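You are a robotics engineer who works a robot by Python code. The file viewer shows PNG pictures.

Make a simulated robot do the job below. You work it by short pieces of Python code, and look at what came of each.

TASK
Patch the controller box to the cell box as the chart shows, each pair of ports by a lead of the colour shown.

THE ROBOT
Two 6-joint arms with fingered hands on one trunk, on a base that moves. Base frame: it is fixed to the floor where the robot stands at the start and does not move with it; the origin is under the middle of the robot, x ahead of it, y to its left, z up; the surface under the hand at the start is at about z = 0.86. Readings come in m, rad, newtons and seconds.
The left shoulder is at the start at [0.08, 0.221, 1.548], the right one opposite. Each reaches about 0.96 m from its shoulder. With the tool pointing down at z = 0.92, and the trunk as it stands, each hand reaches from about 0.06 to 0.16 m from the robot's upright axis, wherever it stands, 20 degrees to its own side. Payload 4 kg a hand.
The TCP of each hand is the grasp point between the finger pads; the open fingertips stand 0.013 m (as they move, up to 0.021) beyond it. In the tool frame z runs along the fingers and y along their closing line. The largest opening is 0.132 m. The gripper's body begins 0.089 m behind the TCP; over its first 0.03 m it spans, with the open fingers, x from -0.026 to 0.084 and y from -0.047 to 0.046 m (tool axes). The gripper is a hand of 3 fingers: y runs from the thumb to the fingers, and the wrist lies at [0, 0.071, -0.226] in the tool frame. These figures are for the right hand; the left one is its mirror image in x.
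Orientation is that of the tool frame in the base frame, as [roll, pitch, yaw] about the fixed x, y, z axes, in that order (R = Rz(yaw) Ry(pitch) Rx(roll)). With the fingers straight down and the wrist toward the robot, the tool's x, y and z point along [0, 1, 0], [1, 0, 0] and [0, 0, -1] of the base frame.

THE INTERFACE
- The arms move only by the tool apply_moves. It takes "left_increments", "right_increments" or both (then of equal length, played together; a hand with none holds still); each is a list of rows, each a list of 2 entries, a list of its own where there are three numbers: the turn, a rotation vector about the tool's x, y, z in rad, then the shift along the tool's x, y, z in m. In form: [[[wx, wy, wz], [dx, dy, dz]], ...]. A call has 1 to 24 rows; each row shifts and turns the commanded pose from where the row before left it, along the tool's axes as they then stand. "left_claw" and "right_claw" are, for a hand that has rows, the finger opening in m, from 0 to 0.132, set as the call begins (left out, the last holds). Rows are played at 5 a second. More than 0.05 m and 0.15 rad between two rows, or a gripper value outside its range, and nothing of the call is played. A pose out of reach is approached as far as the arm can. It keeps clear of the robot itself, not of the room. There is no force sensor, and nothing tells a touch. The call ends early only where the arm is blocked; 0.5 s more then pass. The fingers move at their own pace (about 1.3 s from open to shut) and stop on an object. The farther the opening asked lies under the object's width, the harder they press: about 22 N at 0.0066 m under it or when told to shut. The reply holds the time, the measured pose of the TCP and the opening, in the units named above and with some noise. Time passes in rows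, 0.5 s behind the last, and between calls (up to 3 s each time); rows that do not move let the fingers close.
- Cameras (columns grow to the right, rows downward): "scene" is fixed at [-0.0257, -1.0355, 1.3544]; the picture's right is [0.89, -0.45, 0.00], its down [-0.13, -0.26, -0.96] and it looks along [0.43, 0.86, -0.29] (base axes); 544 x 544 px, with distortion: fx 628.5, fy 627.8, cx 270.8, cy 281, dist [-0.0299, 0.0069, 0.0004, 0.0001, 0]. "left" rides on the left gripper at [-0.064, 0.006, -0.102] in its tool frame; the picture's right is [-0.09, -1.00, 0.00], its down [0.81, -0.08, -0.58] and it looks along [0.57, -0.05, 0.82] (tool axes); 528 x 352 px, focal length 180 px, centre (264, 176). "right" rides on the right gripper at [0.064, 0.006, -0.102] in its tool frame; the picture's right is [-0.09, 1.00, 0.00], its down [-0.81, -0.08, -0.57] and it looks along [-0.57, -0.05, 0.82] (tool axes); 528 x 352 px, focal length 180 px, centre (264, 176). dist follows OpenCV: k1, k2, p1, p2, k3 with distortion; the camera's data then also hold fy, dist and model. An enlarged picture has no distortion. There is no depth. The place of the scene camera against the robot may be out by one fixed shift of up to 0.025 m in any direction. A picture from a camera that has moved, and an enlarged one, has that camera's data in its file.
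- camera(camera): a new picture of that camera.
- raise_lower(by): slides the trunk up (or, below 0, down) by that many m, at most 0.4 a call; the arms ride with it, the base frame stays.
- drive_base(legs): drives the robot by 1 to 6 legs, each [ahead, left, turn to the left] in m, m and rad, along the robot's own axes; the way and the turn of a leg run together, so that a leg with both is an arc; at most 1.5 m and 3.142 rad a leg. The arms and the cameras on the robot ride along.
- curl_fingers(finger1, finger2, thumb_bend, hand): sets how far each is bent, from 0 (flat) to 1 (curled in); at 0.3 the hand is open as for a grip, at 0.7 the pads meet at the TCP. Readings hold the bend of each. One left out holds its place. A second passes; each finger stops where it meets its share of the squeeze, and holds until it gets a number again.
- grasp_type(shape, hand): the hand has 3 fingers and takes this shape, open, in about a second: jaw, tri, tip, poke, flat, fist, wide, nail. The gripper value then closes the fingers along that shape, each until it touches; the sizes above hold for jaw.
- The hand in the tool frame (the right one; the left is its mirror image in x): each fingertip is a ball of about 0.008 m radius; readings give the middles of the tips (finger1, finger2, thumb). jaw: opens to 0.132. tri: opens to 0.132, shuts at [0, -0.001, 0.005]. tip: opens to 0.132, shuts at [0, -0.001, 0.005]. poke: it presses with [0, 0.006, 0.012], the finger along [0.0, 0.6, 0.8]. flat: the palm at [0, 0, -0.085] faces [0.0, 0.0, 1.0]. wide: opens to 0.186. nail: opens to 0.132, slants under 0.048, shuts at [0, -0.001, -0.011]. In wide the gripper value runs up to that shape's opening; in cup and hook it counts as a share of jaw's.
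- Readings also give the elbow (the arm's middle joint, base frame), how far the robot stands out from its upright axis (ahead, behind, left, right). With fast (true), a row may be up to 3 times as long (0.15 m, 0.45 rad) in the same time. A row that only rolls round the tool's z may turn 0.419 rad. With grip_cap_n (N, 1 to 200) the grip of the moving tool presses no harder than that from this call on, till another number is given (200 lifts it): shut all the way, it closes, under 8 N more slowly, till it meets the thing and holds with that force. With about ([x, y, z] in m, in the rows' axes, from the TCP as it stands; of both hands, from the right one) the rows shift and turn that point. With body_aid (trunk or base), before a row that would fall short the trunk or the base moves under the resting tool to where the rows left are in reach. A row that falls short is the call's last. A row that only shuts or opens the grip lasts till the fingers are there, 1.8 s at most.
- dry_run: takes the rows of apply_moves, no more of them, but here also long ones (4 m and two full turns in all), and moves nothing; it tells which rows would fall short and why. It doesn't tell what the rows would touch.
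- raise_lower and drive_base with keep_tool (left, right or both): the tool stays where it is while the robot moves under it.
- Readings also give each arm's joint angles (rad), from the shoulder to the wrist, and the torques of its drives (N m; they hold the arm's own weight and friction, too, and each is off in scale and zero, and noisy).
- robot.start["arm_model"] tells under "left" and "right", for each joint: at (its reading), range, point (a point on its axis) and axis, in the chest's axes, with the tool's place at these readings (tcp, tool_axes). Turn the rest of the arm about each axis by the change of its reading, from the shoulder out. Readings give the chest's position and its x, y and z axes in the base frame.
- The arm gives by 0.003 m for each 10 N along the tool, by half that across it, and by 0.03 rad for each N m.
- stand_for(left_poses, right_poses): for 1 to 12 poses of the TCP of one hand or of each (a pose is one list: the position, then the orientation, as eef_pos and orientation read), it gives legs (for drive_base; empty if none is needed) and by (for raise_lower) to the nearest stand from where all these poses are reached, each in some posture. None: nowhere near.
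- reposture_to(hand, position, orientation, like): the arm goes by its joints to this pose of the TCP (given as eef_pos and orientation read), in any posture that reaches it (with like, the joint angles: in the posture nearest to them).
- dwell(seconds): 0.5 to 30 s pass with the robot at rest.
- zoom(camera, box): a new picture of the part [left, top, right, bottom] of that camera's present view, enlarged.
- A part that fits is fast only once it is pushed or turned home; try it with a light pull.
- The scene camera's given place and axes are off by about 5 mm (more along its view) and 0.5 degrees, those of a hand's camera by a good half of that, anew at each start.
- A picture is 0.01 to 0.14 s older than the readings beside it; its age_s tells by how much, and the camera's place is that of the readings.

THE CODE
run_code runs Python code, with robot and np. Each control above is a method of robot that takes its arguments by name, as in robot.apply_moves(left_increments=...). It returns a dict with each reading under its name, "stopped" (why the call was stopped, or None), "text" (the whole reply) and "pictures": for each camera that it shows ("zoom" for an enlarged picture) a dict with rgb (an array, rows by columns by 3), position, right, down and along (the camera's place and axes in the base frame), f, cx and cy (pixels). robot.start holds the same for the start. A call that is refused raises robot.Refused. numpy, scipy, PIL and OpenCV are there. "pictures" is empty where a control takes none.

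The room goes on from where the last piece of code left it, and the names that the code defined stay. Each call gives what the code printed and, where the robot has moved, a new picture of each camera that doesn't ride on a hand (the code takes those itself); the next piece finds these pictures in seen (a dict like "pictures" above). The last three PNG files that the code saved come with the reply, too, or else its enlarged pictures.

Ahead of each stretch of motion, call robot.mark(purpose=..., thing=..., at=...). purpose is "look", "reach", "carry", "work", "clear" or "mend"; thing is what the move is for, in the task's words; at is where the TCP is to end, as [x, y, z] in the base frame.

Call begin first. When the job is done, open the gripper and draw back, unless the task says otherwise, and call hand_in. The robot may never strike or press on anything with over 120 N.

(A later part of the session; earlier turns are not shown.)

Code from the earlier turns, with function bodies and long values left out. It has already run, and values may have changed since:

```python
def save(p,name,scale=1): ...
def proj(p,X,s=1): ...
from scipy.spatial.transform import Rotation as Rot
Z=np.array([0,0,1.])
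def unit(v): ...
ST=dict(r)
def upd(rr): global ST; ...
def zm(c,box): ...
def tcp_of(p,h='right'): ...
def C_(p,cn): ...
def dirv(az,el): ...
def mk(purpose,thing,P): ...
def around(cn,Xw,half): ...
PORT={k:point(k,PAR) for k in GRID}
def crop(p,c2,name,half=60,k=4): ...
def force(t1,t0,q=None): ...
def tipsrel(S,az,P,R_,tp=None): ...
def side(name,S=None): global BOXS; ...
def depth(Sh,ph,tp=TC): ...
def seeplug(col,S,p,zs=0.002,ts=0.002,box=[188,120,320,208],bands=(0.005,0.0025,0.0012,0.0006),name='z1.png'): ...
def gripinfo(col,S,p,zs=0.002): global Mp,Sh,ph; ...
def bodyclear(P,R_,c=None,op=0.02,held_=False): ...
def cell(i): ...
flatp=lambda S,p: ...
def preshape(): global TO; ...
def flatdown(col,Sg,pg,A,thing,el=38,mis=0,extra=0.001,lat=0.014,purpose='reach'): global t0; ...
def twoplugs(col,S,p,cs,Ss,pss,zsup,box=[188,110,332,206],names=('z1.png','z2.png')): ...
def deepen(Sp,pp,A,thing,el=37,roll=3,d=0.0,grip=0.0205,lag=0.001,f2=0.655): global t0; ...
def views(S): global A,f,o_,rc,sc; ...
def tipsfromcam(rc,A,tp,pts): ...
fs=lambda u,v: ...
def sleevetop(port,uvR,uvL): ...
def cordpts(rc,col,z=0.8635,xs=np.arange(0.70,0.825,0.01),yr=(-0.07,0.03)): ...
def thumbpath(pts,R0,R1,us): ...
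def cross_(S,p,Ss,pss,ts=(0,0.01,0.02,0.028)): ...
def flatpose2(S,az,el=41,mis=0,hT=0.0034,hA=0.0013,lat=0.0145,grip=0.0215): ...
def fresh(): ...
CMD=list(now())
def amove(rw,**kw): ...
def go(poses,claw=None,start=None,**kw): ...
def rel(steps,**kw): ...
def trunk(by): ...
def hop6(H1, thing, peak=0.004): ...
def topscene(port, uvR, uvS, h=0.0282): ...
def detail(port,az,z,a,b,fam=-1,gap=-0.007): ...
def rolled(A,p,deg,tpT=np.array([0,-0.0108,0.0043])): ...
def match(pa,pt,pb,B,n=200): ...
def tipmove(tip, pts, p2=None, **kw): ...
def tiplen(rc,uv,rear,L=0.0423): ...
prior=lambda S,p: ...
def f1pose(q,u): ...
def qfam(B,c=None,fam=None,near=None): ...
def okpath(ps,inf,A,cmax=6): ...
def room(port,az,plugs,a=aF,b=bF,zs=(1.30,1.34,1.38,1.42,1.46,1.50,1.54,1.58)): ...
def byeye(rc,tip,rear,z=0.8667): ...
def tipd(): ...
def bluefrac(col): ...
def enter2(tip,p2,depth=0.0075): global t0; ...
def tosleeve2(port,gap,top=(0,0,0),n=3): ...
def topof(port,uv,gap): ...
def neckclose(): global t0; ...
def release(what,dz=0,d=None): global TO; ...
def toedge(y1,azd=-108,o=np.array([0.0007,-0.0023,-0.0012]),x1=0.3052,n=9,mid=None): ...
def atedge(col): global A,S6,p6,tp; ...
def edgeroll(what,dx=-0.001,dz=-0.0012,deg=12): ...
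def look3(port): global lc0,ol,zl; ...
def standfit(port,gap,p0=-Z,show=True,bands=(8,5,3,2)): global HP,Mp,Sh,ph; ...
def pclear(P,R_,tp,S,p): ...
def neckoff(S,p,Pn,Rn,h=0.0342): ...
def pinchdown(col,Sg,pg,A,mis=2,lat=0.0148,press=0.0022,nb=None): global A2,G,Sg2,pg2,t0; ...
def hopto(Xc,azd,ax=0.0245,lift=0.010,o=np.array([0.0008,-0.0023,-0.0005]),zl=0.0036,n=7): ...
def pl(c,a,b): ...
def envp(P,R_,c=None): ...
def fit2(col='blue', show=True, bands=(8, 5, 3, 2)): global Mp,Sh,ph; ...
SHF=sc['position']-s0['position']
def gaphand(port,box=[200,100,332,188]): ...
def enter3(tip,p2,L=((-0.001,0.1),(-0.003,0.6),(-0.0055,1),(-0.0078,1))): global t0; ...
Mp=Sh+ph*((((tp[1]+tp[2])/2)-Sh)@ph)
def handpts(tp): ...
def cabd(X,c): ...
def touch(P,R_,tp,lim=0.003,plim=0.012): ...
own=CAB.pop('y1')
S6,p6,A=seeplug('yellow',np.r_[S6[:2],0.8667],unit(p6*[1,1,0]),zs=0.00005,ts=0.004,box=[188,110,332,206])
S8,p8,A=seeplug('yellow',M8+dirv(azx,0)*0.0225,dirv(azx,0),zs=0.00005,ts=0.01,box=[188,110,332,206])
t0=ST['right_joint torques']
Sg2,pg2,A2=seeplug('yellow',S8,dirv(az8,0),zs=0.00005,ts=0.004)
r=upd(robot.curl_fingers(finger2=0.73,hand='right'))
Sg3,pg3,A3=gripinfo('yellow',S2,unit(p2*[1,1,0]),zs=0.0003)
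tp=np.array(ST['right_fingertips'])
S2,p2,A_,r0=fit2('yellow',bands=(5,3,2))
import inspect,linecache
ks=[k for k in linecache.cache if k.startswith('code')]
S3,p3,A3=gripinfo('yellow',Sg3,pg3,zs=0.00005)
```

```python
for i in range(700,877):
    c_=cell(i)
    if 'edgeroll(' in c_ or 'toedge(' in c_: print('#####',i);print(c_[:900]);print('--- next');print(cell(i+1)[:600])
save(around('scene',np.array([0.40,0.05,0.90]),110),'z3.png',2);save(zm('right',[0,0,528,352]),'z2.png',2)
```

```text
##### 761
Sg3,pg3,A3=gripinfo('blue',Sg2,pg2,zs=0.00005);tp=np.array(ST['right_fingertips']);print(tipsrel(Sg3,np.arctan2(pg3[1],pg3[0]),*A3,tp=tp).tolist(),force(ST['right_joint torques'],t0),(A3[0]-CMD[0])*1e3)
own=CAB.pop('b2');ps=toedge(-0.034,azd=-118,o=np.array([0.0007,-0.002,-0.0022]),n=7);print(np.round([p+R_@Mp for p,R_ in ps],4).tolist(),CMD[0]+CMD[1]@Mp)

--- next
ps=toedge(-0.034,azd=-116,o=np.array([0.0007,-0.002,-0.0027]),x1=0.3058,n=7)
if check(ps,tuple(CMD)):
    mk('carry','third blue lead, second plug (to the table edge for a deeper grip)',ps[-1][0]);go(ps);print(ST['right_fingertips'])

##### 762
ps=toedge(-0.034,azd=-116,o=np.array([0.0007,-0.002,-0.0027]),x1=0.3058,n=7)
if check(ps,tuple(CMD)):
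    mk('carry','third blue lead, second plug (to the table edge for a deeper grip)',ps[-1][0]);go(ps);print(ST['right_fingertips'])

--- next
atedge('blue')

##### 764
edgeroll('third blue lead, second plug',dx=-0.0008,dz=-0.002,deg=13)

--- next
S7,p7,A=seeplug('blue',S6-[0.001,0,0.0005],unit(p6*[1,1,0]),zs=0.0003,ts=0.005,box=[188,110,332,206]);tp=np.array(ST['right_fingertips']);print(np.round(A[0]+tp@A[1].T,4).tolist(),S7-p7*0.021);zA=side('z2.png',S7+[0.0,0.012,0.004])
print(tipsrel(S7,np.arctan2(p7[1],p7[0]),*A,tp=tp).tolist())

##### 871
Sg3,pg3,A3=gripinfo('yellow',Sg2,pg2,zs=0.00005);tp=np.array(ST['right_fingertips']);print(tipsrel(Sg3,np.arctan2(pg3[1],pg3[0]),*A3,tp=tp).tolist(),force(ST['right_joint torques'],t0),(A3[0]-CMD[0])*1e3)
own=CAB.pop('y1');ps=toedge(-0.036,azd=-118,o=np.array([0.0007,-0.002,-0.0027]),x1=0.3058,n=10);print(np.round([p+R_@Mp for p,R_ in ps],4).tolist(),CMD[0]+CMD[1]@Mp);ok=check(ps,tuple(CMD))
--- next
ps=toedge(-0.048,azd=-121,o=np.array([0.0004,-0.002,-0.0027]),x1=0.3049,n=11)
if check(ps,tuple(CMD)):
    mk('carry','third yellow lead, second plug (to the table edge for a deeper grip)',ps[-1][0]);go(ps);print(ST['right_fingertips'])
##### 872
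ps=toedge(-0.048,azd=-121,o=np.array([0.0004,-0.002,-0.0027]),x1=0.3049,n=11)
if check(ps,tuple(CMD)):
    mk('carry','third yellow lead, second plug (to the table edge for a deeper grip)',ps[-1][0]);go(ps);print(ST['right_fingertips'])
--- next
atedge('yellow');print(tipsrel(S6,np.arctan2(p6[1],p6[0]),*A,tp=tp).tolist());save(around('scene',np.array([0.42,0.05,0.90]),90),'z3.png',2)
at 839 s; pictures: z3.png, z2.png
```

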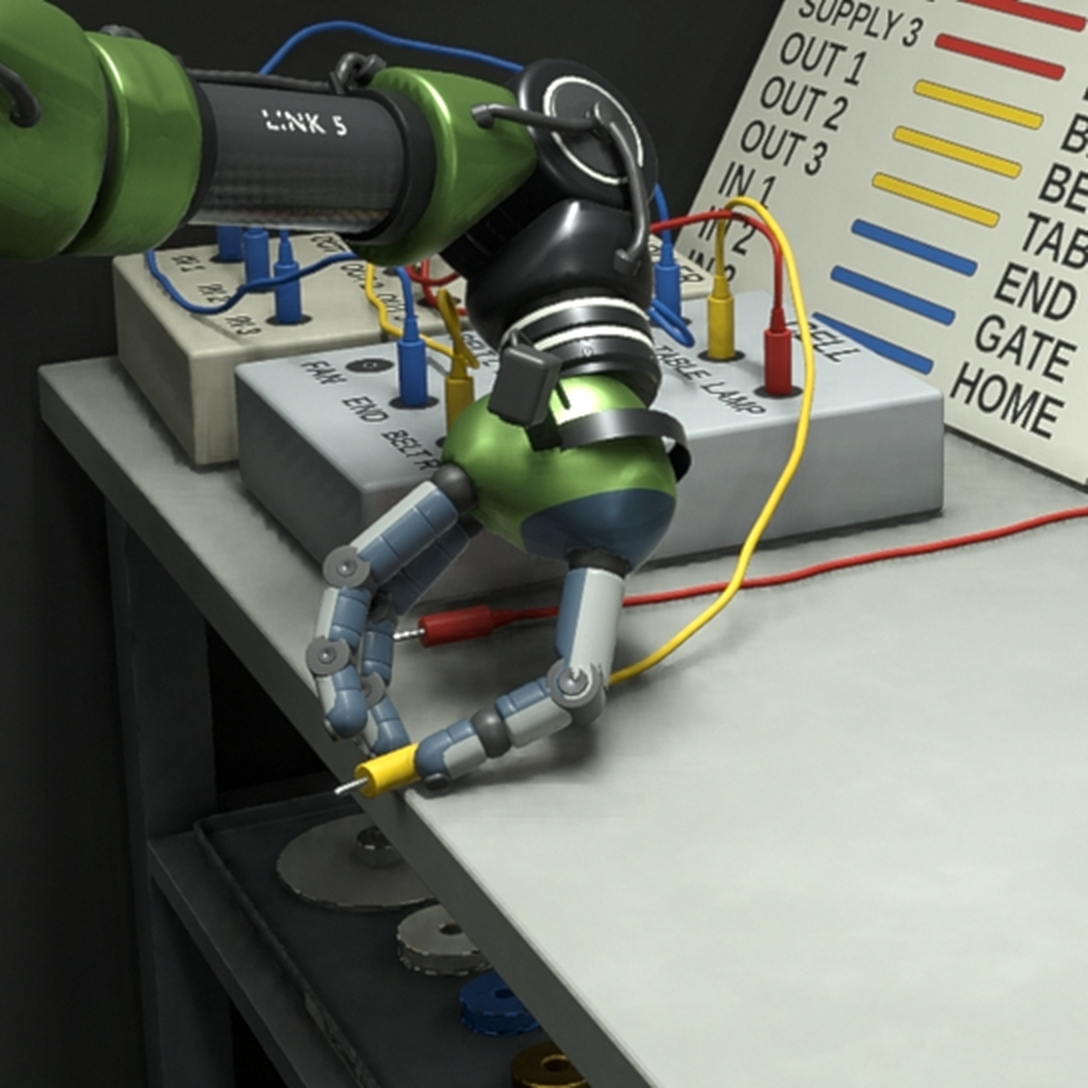

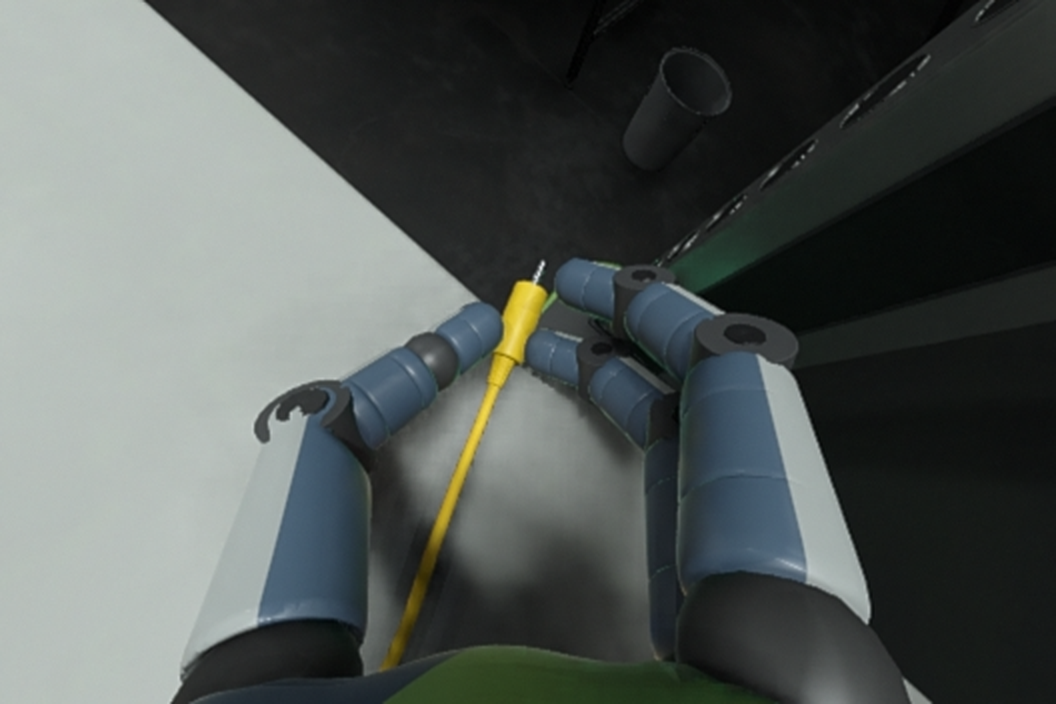

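```python
print((A3[0]-CMD[0])*1e3,force(ST['right_joint torques'],t0));M0=CMD[0]+CMD[1]@Mp;ps=[]
up_=max(0,(A3[0]-CMD[0])[2]-0.0006)
for u_,uz in((0.2,0.8),(0.55,1),(0.85,1),(1,1)):
    R_=Rot.from_rotvec(Z*np.radians(9)*u_).as_matrix()@CMD[1];ps.append((M0+np.array([-0.0044*u_,-0.0035*u_,up_*uz])-R_@Mp,R_))
print(up_,bodyclear(*ps[-1]),bodyclear(*rolled(ps[-1],dirv(np.radians(-150),0),13)))
mk('carry','third yellow lead, second plug (to the table edge for a deeper grip)',ps[-1][0]);go(ps);print(ST['right_fingertips'])
```

```text
[-2.2566 -3.0001 -0.2977] [ 1.6395 -1.5108 -5.7993]
0 ([-0.43, -0.06, 0.0, 1.38, -0.73, -1.67, -2.43], 0.33, {'table': 0, 'plugs': 12, 'cables': 18}) ([-0.54, -0.04, 0.0, 1.28, -0.9, -1.73, -2.24], 0.27, {'table': -2, 'cell': 30, 'plugs': -16, 'cables': -11})
t 840.5 err [ 2.2 -3.5  0.7] to CMD [ 2.2 -3.5  0.7] [-0.004 -0.006 -0.003] cz 1.5405
[[0.012, 0.0214, 0.0057], [-0.0118, 0.0084, 0.0032], [-0.0001, -0.0113, 0.0058]]
at 840 s; pictures: scene
```

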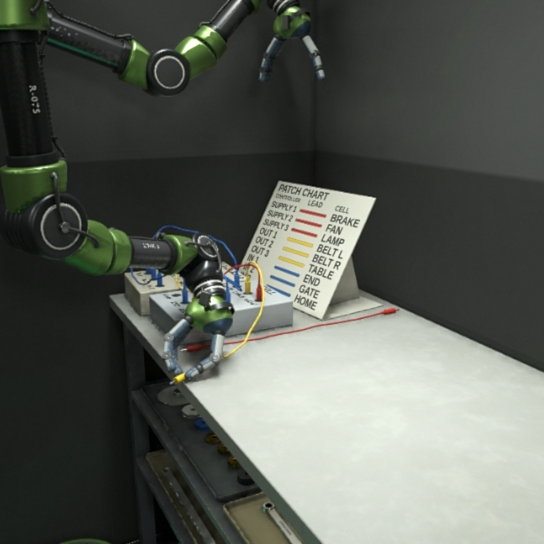

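```python
atedge('yellow'); print(tipsrel(S6,np.arctan2(p6[1],p6[0]),*A,tp=tp).tolist()); print(bodyclear(*A))
save(around('scene',np.array([0.40,0.10,0.93]),100),'z3.png',2)
```

```text
S [ 0.2862 -0.0611  0.8661] az -151.6 tilt 1.0 misfit [0.212] shift [] bleed [1.]
[[0.2838, -0.051, 0.8867], [0.3009, -0.0413, 0.8679], [0.3115, -0.0618, 0.8685]] pinch [ 0.3047 -0.0511  0.8657] [ -2.554   -1.1385 -10.8217] [ 3.0738 -1.6486 -0.3172]
edge x 0.30279157044349597
[[2.6, -10.0, 20.7], [22.3, -10.5, 1.9], [21.9, 12.6, 2.5]]
([-0.42, -0.06, 0.0, 1.38, -0.74, -1.66, -2.42], 0.34, {'table': 0, 'plugs': 13, 'cables': 19})
at 840 s; pictures: z1.png, z2.png, z3.png
```

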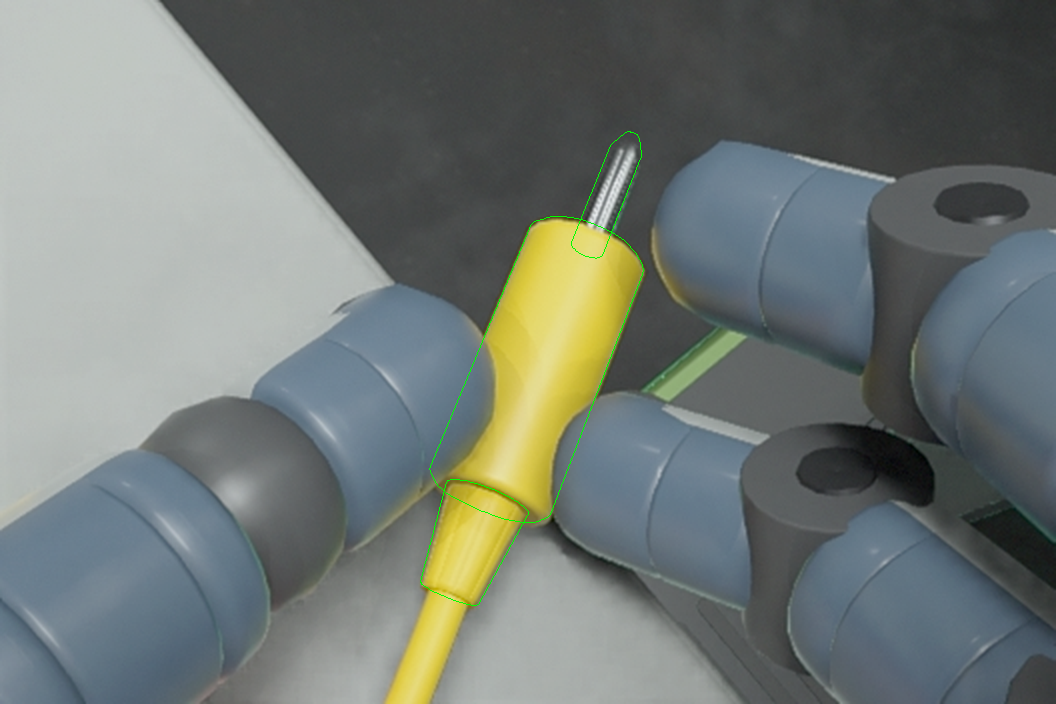

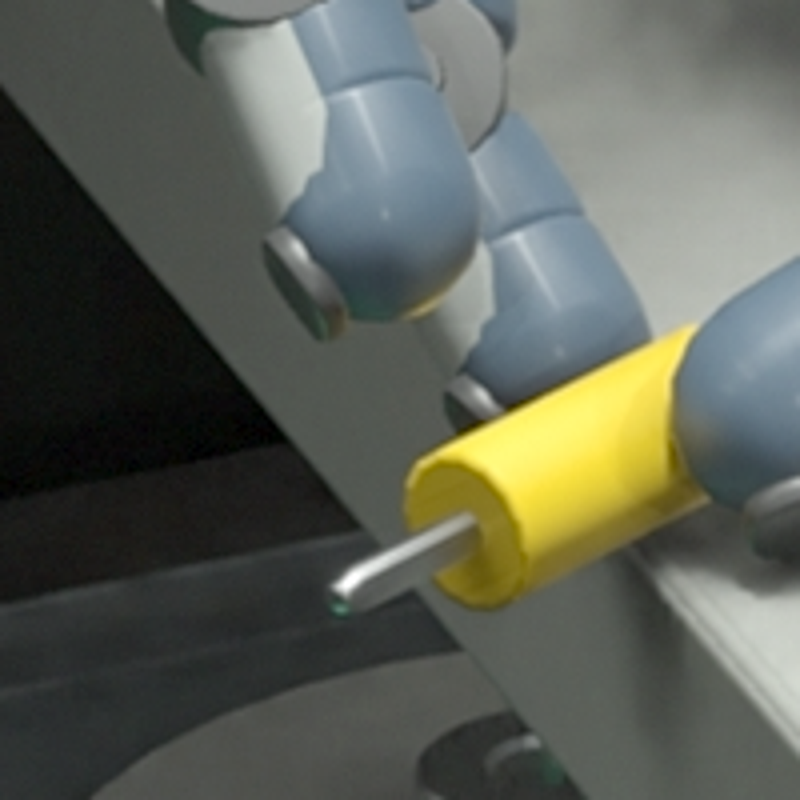

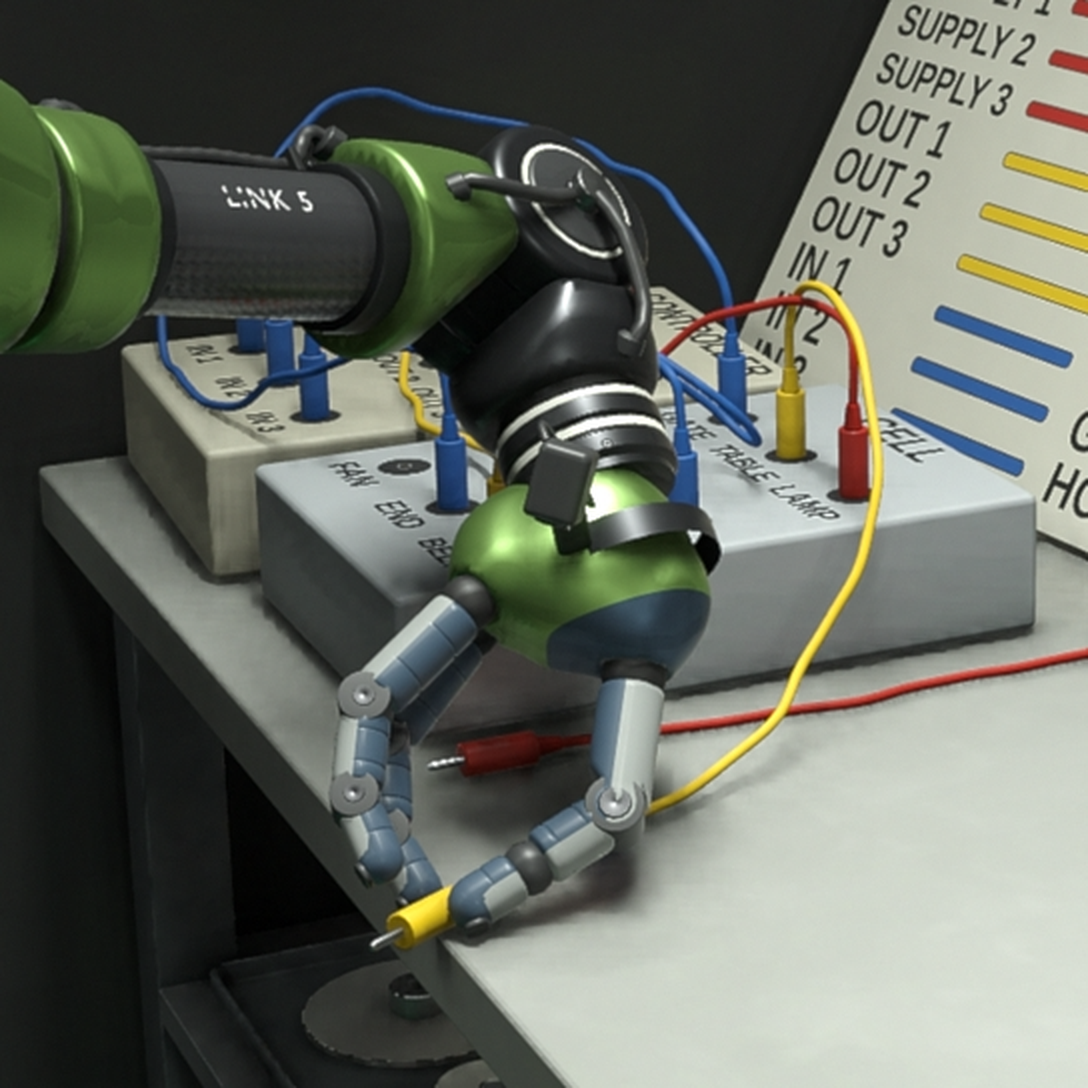

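```python
Sh,ph=A[1].T@(S6-A[0]),A[1].T@p6;Mp=Sh+ph*((((tp[1]+tp[2])/2)-Sh)@ph);print(depth(Sh,ph,tp),A[0]+A[1]@Mp,PORT['BELT R'])
for dy in (0,-0.012,-0.02,-0.03):
  for turn in (0,4,8):
    R_=Rot.from_rotvec(Z*np.radians(turn)).as_matrix()@A[1];E=(A[0]+A[1]@Mp+[-0.004,dy,0]-R_@Mp,R_)
    print(dy,turn,[bodyclear(*rolled(E,dirv(np.radians(-151.6+turn),0),d_))[2] for d_ in (8,11)])
print(np.round(own,3).tolist())
```

```text
(2.510719250096839, 22.079928313331504, 42.51949536139009) [ 0.3056 -0.0506  0.8657] [0.3958 0.1331 0.9182]
0 0 [{'table': 0, 'plugs': -6, 'cables': -1}, {'table': -1, 'cell': 34, 'plugs': -12, 'cables': -7}]
0 4 [{'table': 0, 'cell': 38, 'plugs': -2, 'cables': 1}, {'table': 0, 'cell': 32, 'plugs': -6, 'cables': -2}]
0 8 [{'table': 0, 'cell': 37, 'plugs': 3, 'cables': 7}, {'table': 0, 'cell': 31, 'plugs': 1, 'cables': 5}]
-0.012 0 [{'table': 0, 'plugs': 0, 'cables': 3}, {'table': -1, 'cell': 39, 'plugs': -8, 'cables': -3}]
-0.012 4 [{'table': 0, 'plugs': 1, 'cables': 5}, {'table': 0, 'cell': 37, 'plugs': -3, 'cables': 0}]
-0.012 8 [{'table': 0, 'plugs': 6, 'cables': 10}, {'table': 0, 'cell': 35, 'plugs': 3, 'cables': 7}]
-0.02 0 [{'table': 0, 'plugs': 3, 'cables': 8}, {'table': -1, 'plugs': -4, 'cables': 0}]
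-0.02 4 [{'table': 0, 'plugs': 5, 'cables': 9}, {'table': 0, 'plugs': 0, 'cables': 3}]
-0.02 8 [{'table': 0, 'plugs': 9, 'cables': 13}, {'table': 0, 'cell': 39, 'plugs': 6, 'cables': 9}]
-0.03 0 [{'table': 0, 'plugs': 9, 'cables': 14}, {'table': -1, 'plugs': 1, 'cables': 6}]
-0.03 4 [{'table': 0, 'plugs': 10, 'cables': 15}, {'table': 0, 'plugs': 4, 'cables': 8}]
-0.03 8 [{'table': 0, 'plugs': 14, 'cables': 18}, {'table': 0, 'plugs': 10, 'cables': 13}]
[[0.546, 0.192, 0.97], [0.546, 0.184, 0.984], [0.549, 0.173, 0.994], [0.551, 0.158, 0.999], [0.55, 0.142, 1.001], [0.558, 0.128, 0.997], [0.562, 0.114, 0.991], [0.565, 0.1, 0.983], [0.568, 0.088, 0.973], [0.569, 0.076, 0.962], [0.56, 0.06, 0.925], [0.54, 0.048, 0.885], [0.52, 0.037, 0.864]]
at 840 s; pictures: none, as the robot has not moved
```

```python
M0=A[0]+A[1]@Mp;zc=(CMD[0]+CMD[1]@Mp)[2];M1=np.array([0.3008,-0.072,0]);ps=[]
for u_,uz in((0.06,0.0011),(0.25,0.0013),(0.52,0.0013),(0.78,0.0013),(0.94,0.0012),(1,0.0010)):
    R_=Rot.from_rotvec(Z*np.radians(4.5)*u_).as_matrix()@CMD[1];M=M0+(M1-M0)*[min(1,u_*1.3),u_,0];M[2]=zc+uz;ps.append((M-R_@Mp,R_))
print(zc,M0,bodyclear(*rolled(ps[-1],dirv(np.radians(-147),0),10)))
mk('carry','third yellow lead, second plug (to the table edge for a deeper grip)',ps[-1][0]);go(ps);print(ST['right_fingertips'])
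```

```text
0.8660098287572405 [ 0.3056 -0.0506  0.8657] ([-0.49, -0.1, 0.0, 1.36, -0.9, -1.64, -2.35], 0.36, {'table': 1, 'plugs': 3, 'cables': 7})
t 842.4 err [ 0.1 -3.  -1.3] to CMD [ 0.1 -3.  -1.3] [-0.003 -0.001 -0.006] cz 1.5404
[[0.012, 0.0214, 0.0057], [-0.012, 0.0082, 0.0033], [0.0002, -0.011, 0.0029]]
at 842 s; pictures: scene
```

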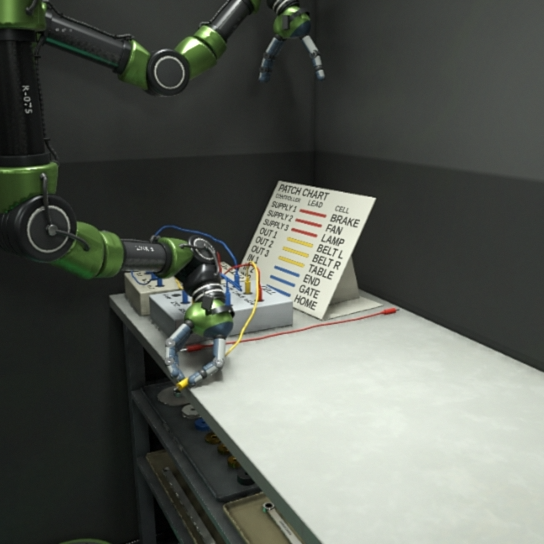

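```python
atedge('yellow');print(tipsrel(S6,np.arctan2(p6[1],p6[0]),*A,tp=tp).tolist(),depth(A[1].T@(S6-A[0]),A[1].T@p6,tp),tipd());save(around('scene',np.array([0.40,0.08,0.93]),100),'z3.png',2)
```

```text
S [ 0.2833 -0.0878  0.8672] az -144.3 tilt 2.8 misfit [0.222] shift [] bleed [1.2]
[[0.2785, -0.0771, 0.8882], [0.2949, -0.0662, 0.869], [0.3082, -0.0844, 0.872]] pinch [ 0.3003 -0.0756  0.8662] [ 1.0908 -3.5099 -7.4979] [-0.6928 -3.1166  0.0184]
edge x 0.3010737230415157
[[2.3, -11.5, 21.0], [22.0, -10.8, 1.8], [22.2, 11.7, 4.8]] (4.247298197452533, 21.935897088139356, 43.56897043400805) 22.751703232945
at 842 s; pictures: z1.png, z2.png, z3.png
```

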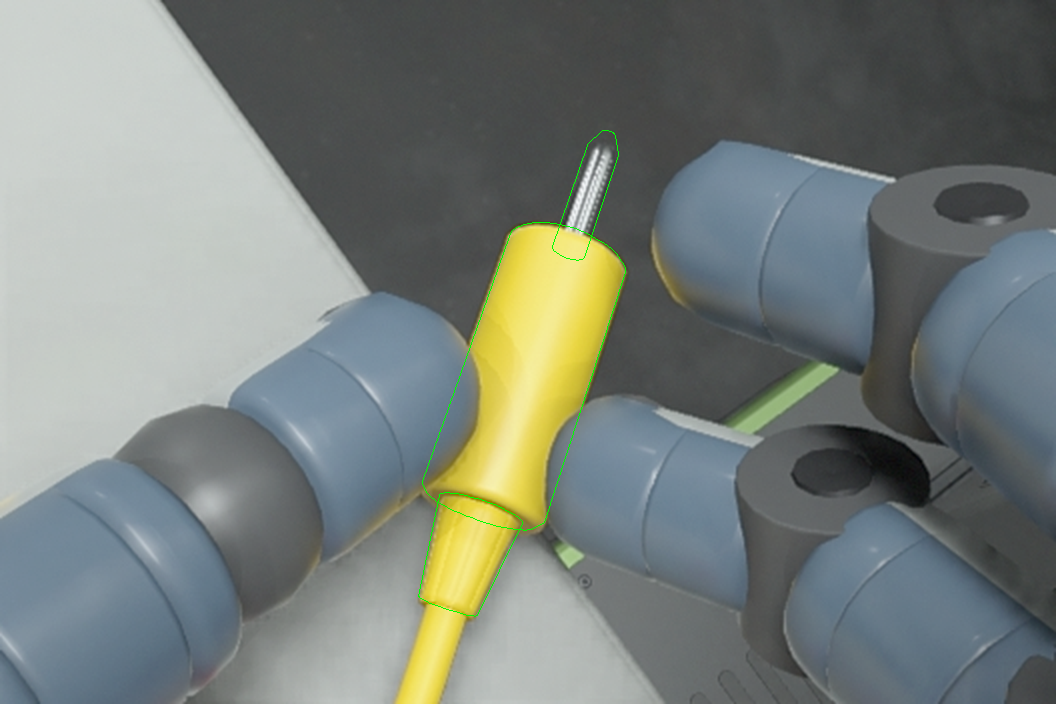

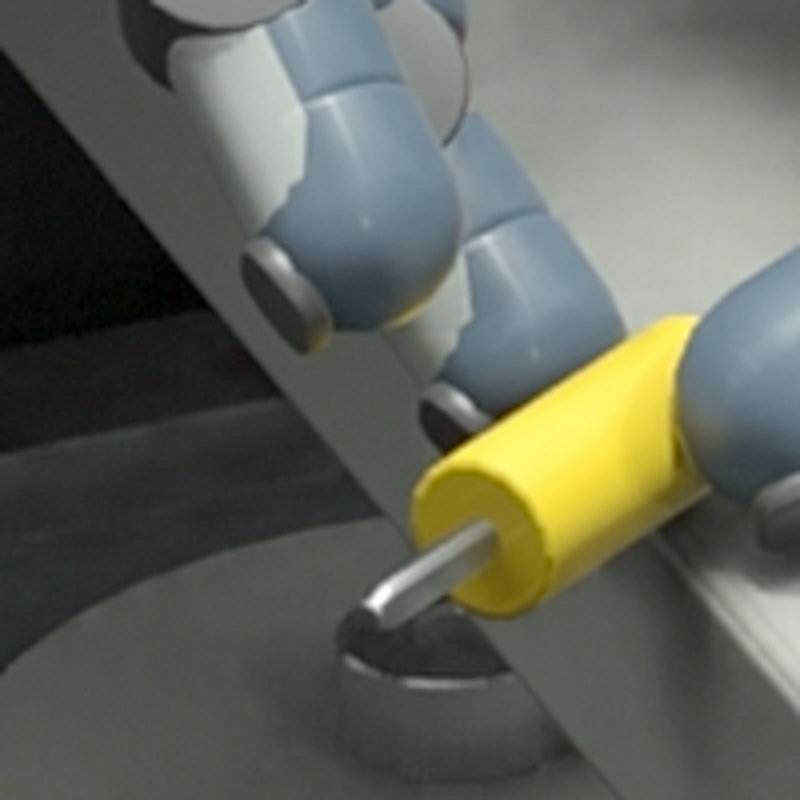

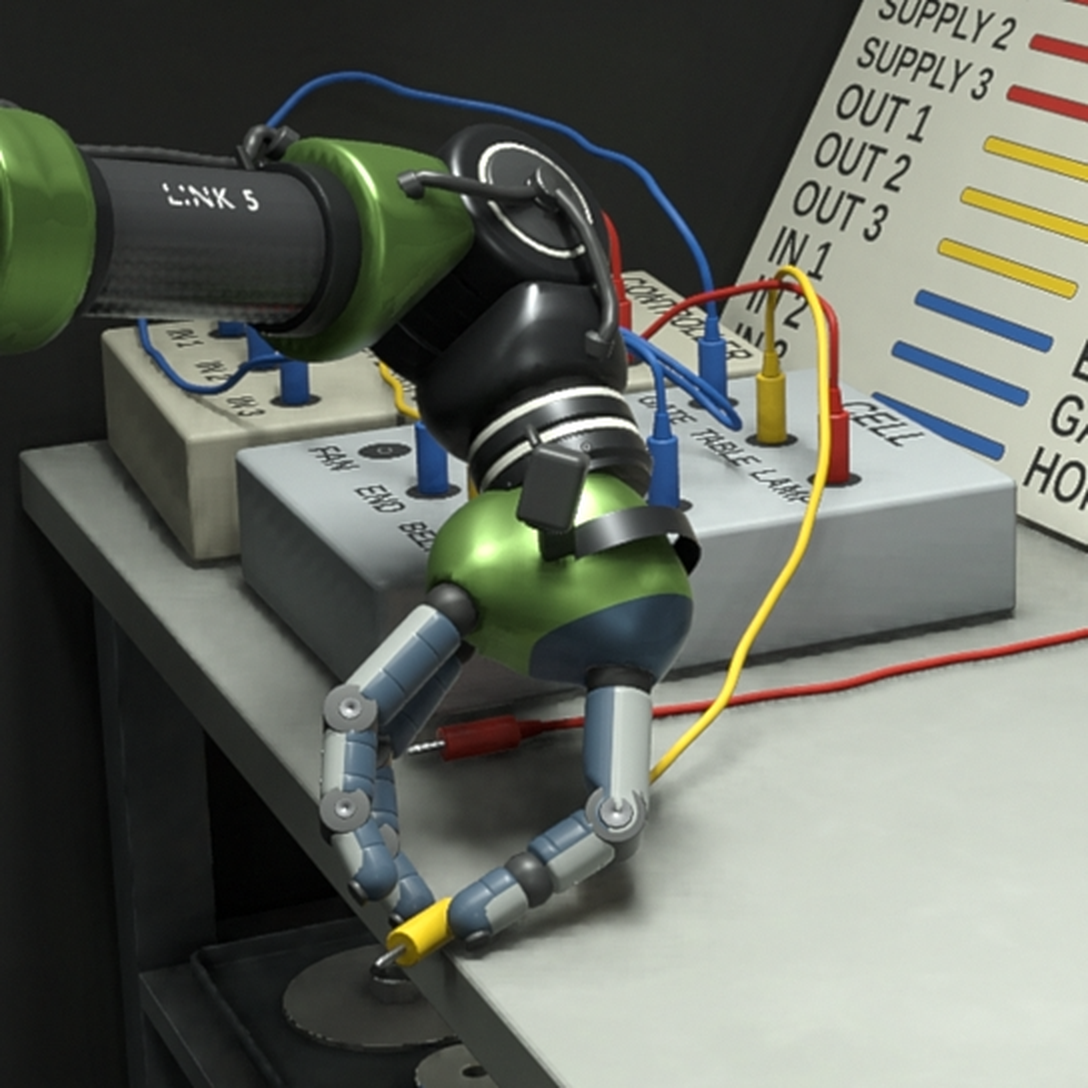

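```python
edgeroll('third yellow lead, second plug',dx=0.0003,dz=-0.0025,deg=9.5)
```

```text
[[0.012, 0.0214, 0.0057], [-0.0117, 0.0097, 0.004], [-0.0004, -0.0127, 0.0016]] [0.62, 0.7, 0.66]
t 845.4 err [-1.2 -2.7  1. ] to CMD [-1.2 -2.7  1. ] [-0.007 -0.002 -0.   ] cz 1.5401
[[0.012, 0.0214, 0.0057], [-0.0118, 0.0121, 0.0038], [0.0003, -0.0111, 0.0034]]
at 845 s; pictures: scene
```

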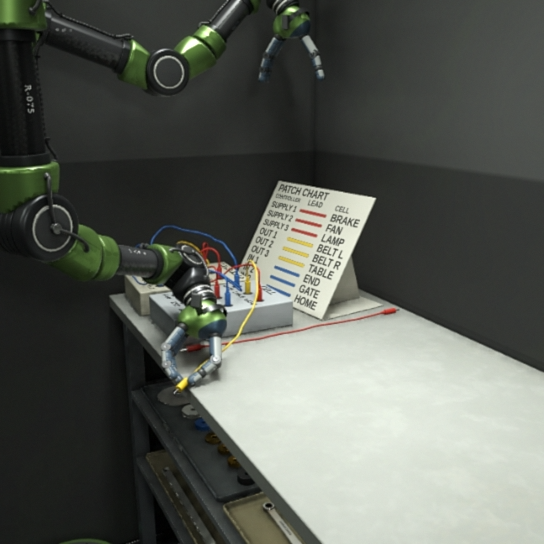

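```python
S7,p7,A=seeplug('yellow',S6-[0.0,0,0.001],unit(p6*[1,1,0]),zs=0.001,ts=0.02,box=[188,110,332,206]);tp=np.array(ST['right_fingertips']);print(np.round(A[0]+tp@A[1].T,4).tolist(),S7-p7*0.021);zA=side('z2.png',S7+[0.0,0.012,0.004])
print(tipsrel(S7,np.arctan2(p7[1],p7[0]),*A,tp=tp).tolist(),depth(A[1].T@(S7-A[0]),A[1].T@p7,tp),tipd());save(around('scene',np.array([0.40,0.08,0.93]),100),'z3.png',2)
```

```text
S [ 0.28   -0.089   0.8613] az -138.9 tilt 6.4 misfit [0.335] shift [] bleed [2.2]
[[0.2762, -0.073, 0.8821], [0.2909, -0.0629, 0.8637], [0.3071, -0.0826, 0.8698]] [ 0.2957 -0.0753  0.8589]
[[7.6, -14.5, 20.8], [25.3, -12.4, 2.4], [24.6, 13.0, 8.5]] (7.945800269376607, 24.214469056849083, 45.763619864319885) 26.168874641451435
at 846 s; pictures: z1.png, z2.png, z3.png
```

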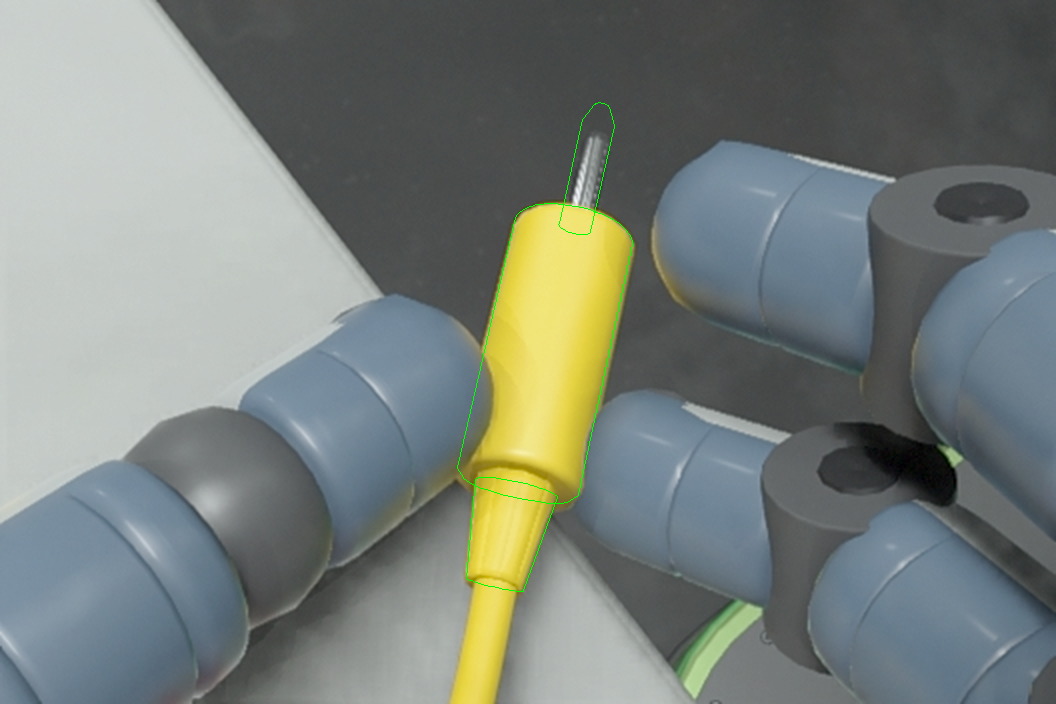

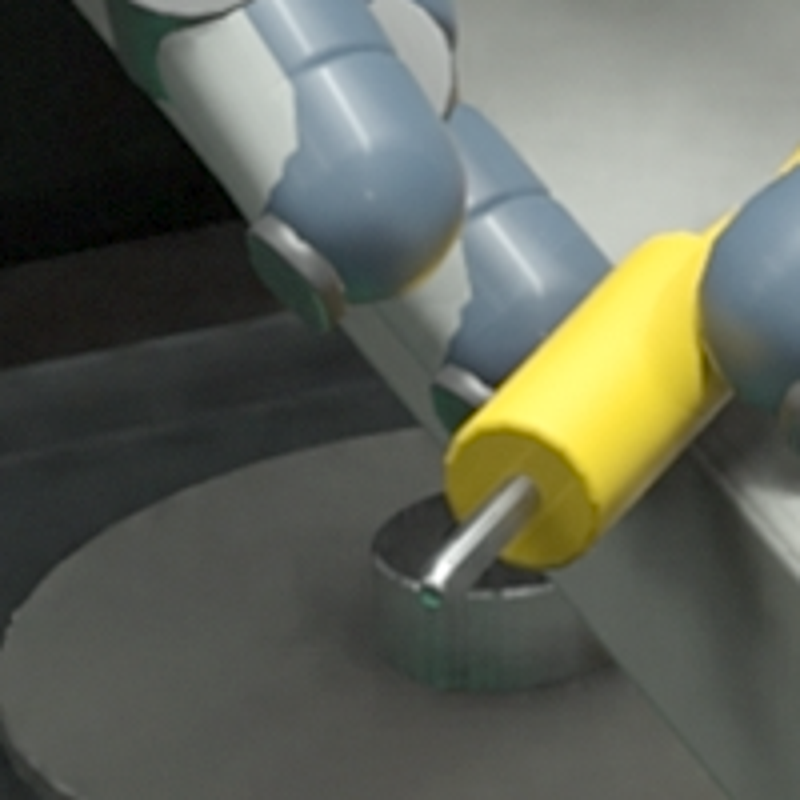

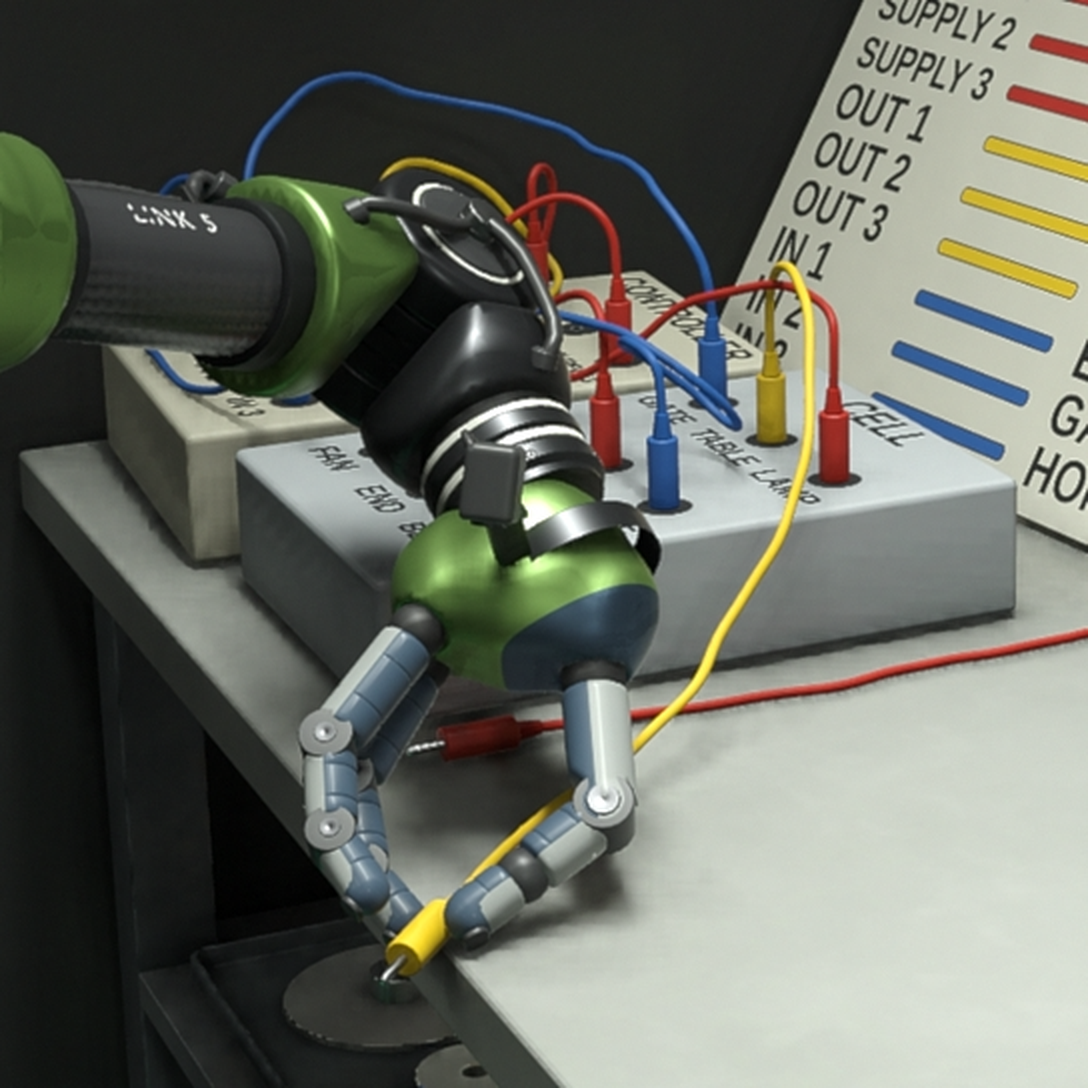

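```python
print(SHF)
for tl,az_ in((-18,-143),(-10,-143)):
    p0=dirv(np.radians(az_),np.radians(tl));M=np.array([0.299,-0.073,0.866]);S0=M+p0*0.023;Sh,ph=A[1].T@(S0-A[0]),A[1].T@p0;print(p0)
    S2,p2,A_,r0=fit2('yellow',bands=(10,6,3,2));print(tipsrel(S2,np.arctan2(p2[1],p2[0]),*A_,tp=tp).tolist(),A_[0]+A_[1]@Mp,(tp[2]-tp[1])@ph*1e3)
```

```text
[0.0004 0.0005 0.0018]
[-0.7595 -0.5724 -0.309 ]
[ 0.2814 -0.0888  0.8618] az -137.8 tilt -8.5 fit 0.49 [ 7.5 -1.4] [ 1.3 24.1 30.9] [ 4.5  5.3 25. ]
[[6.7, -15.3, 20.2], [24.3, -12.9, 1.8], [23.1, 12.5, 7.9]] [ 0.2991 -0.0728  0.8654] 0.27995476715188056
[-0.7865 -0.5927 -0.1736]
[ 0.2813 -0.0888  0.8635] az -138.0 tilt 3.9 fit 0.58 [ 0.8 -3.6] [ 4.7 23.5 43.1] [ 5.8  5.6 24. ]
[[6.7, -15.3, 18.5], [24.3, -13.0, 0.1], [23.2, 12.5, 6.2]] [ 0.2987 -0.0731  0.8619] 1.5248381785985419
at 846 s; pictures: z1.png, z2.png
```

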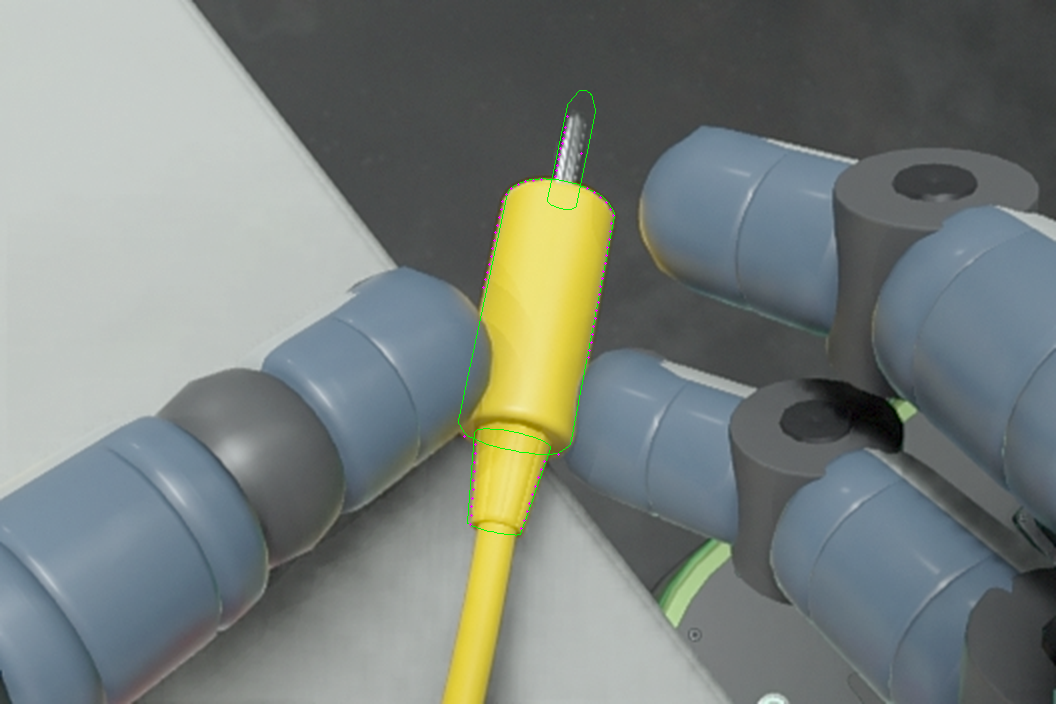

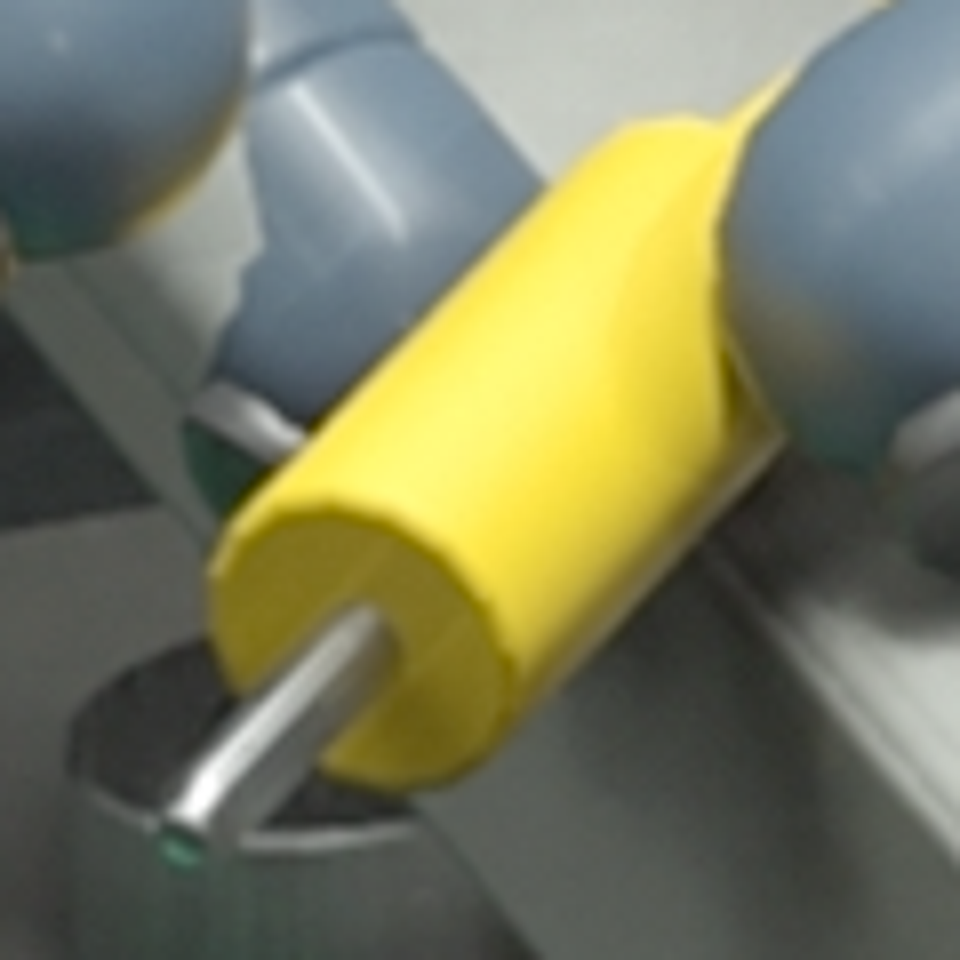

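```python
zs_=around('scene',np.array([0.292,-0.079,0.865]),45.5);s0=C_(zs_,'scene');s0['position']=s0['position']+SHF;zr_=zm('right',[180,110,340,217]);r0=C_(zr_,'right');Pn,Rn=tcp_of(zr_)
c=proj(s0,np.array([0.292,-0.079,0.865]),2); o=crop(zs_,c,'z2.png',125,4); print(o); save(zr_,'z1.png',2)
```

```text
(422, 428)
at 846 s; pictures: z2.png, z1.png
```

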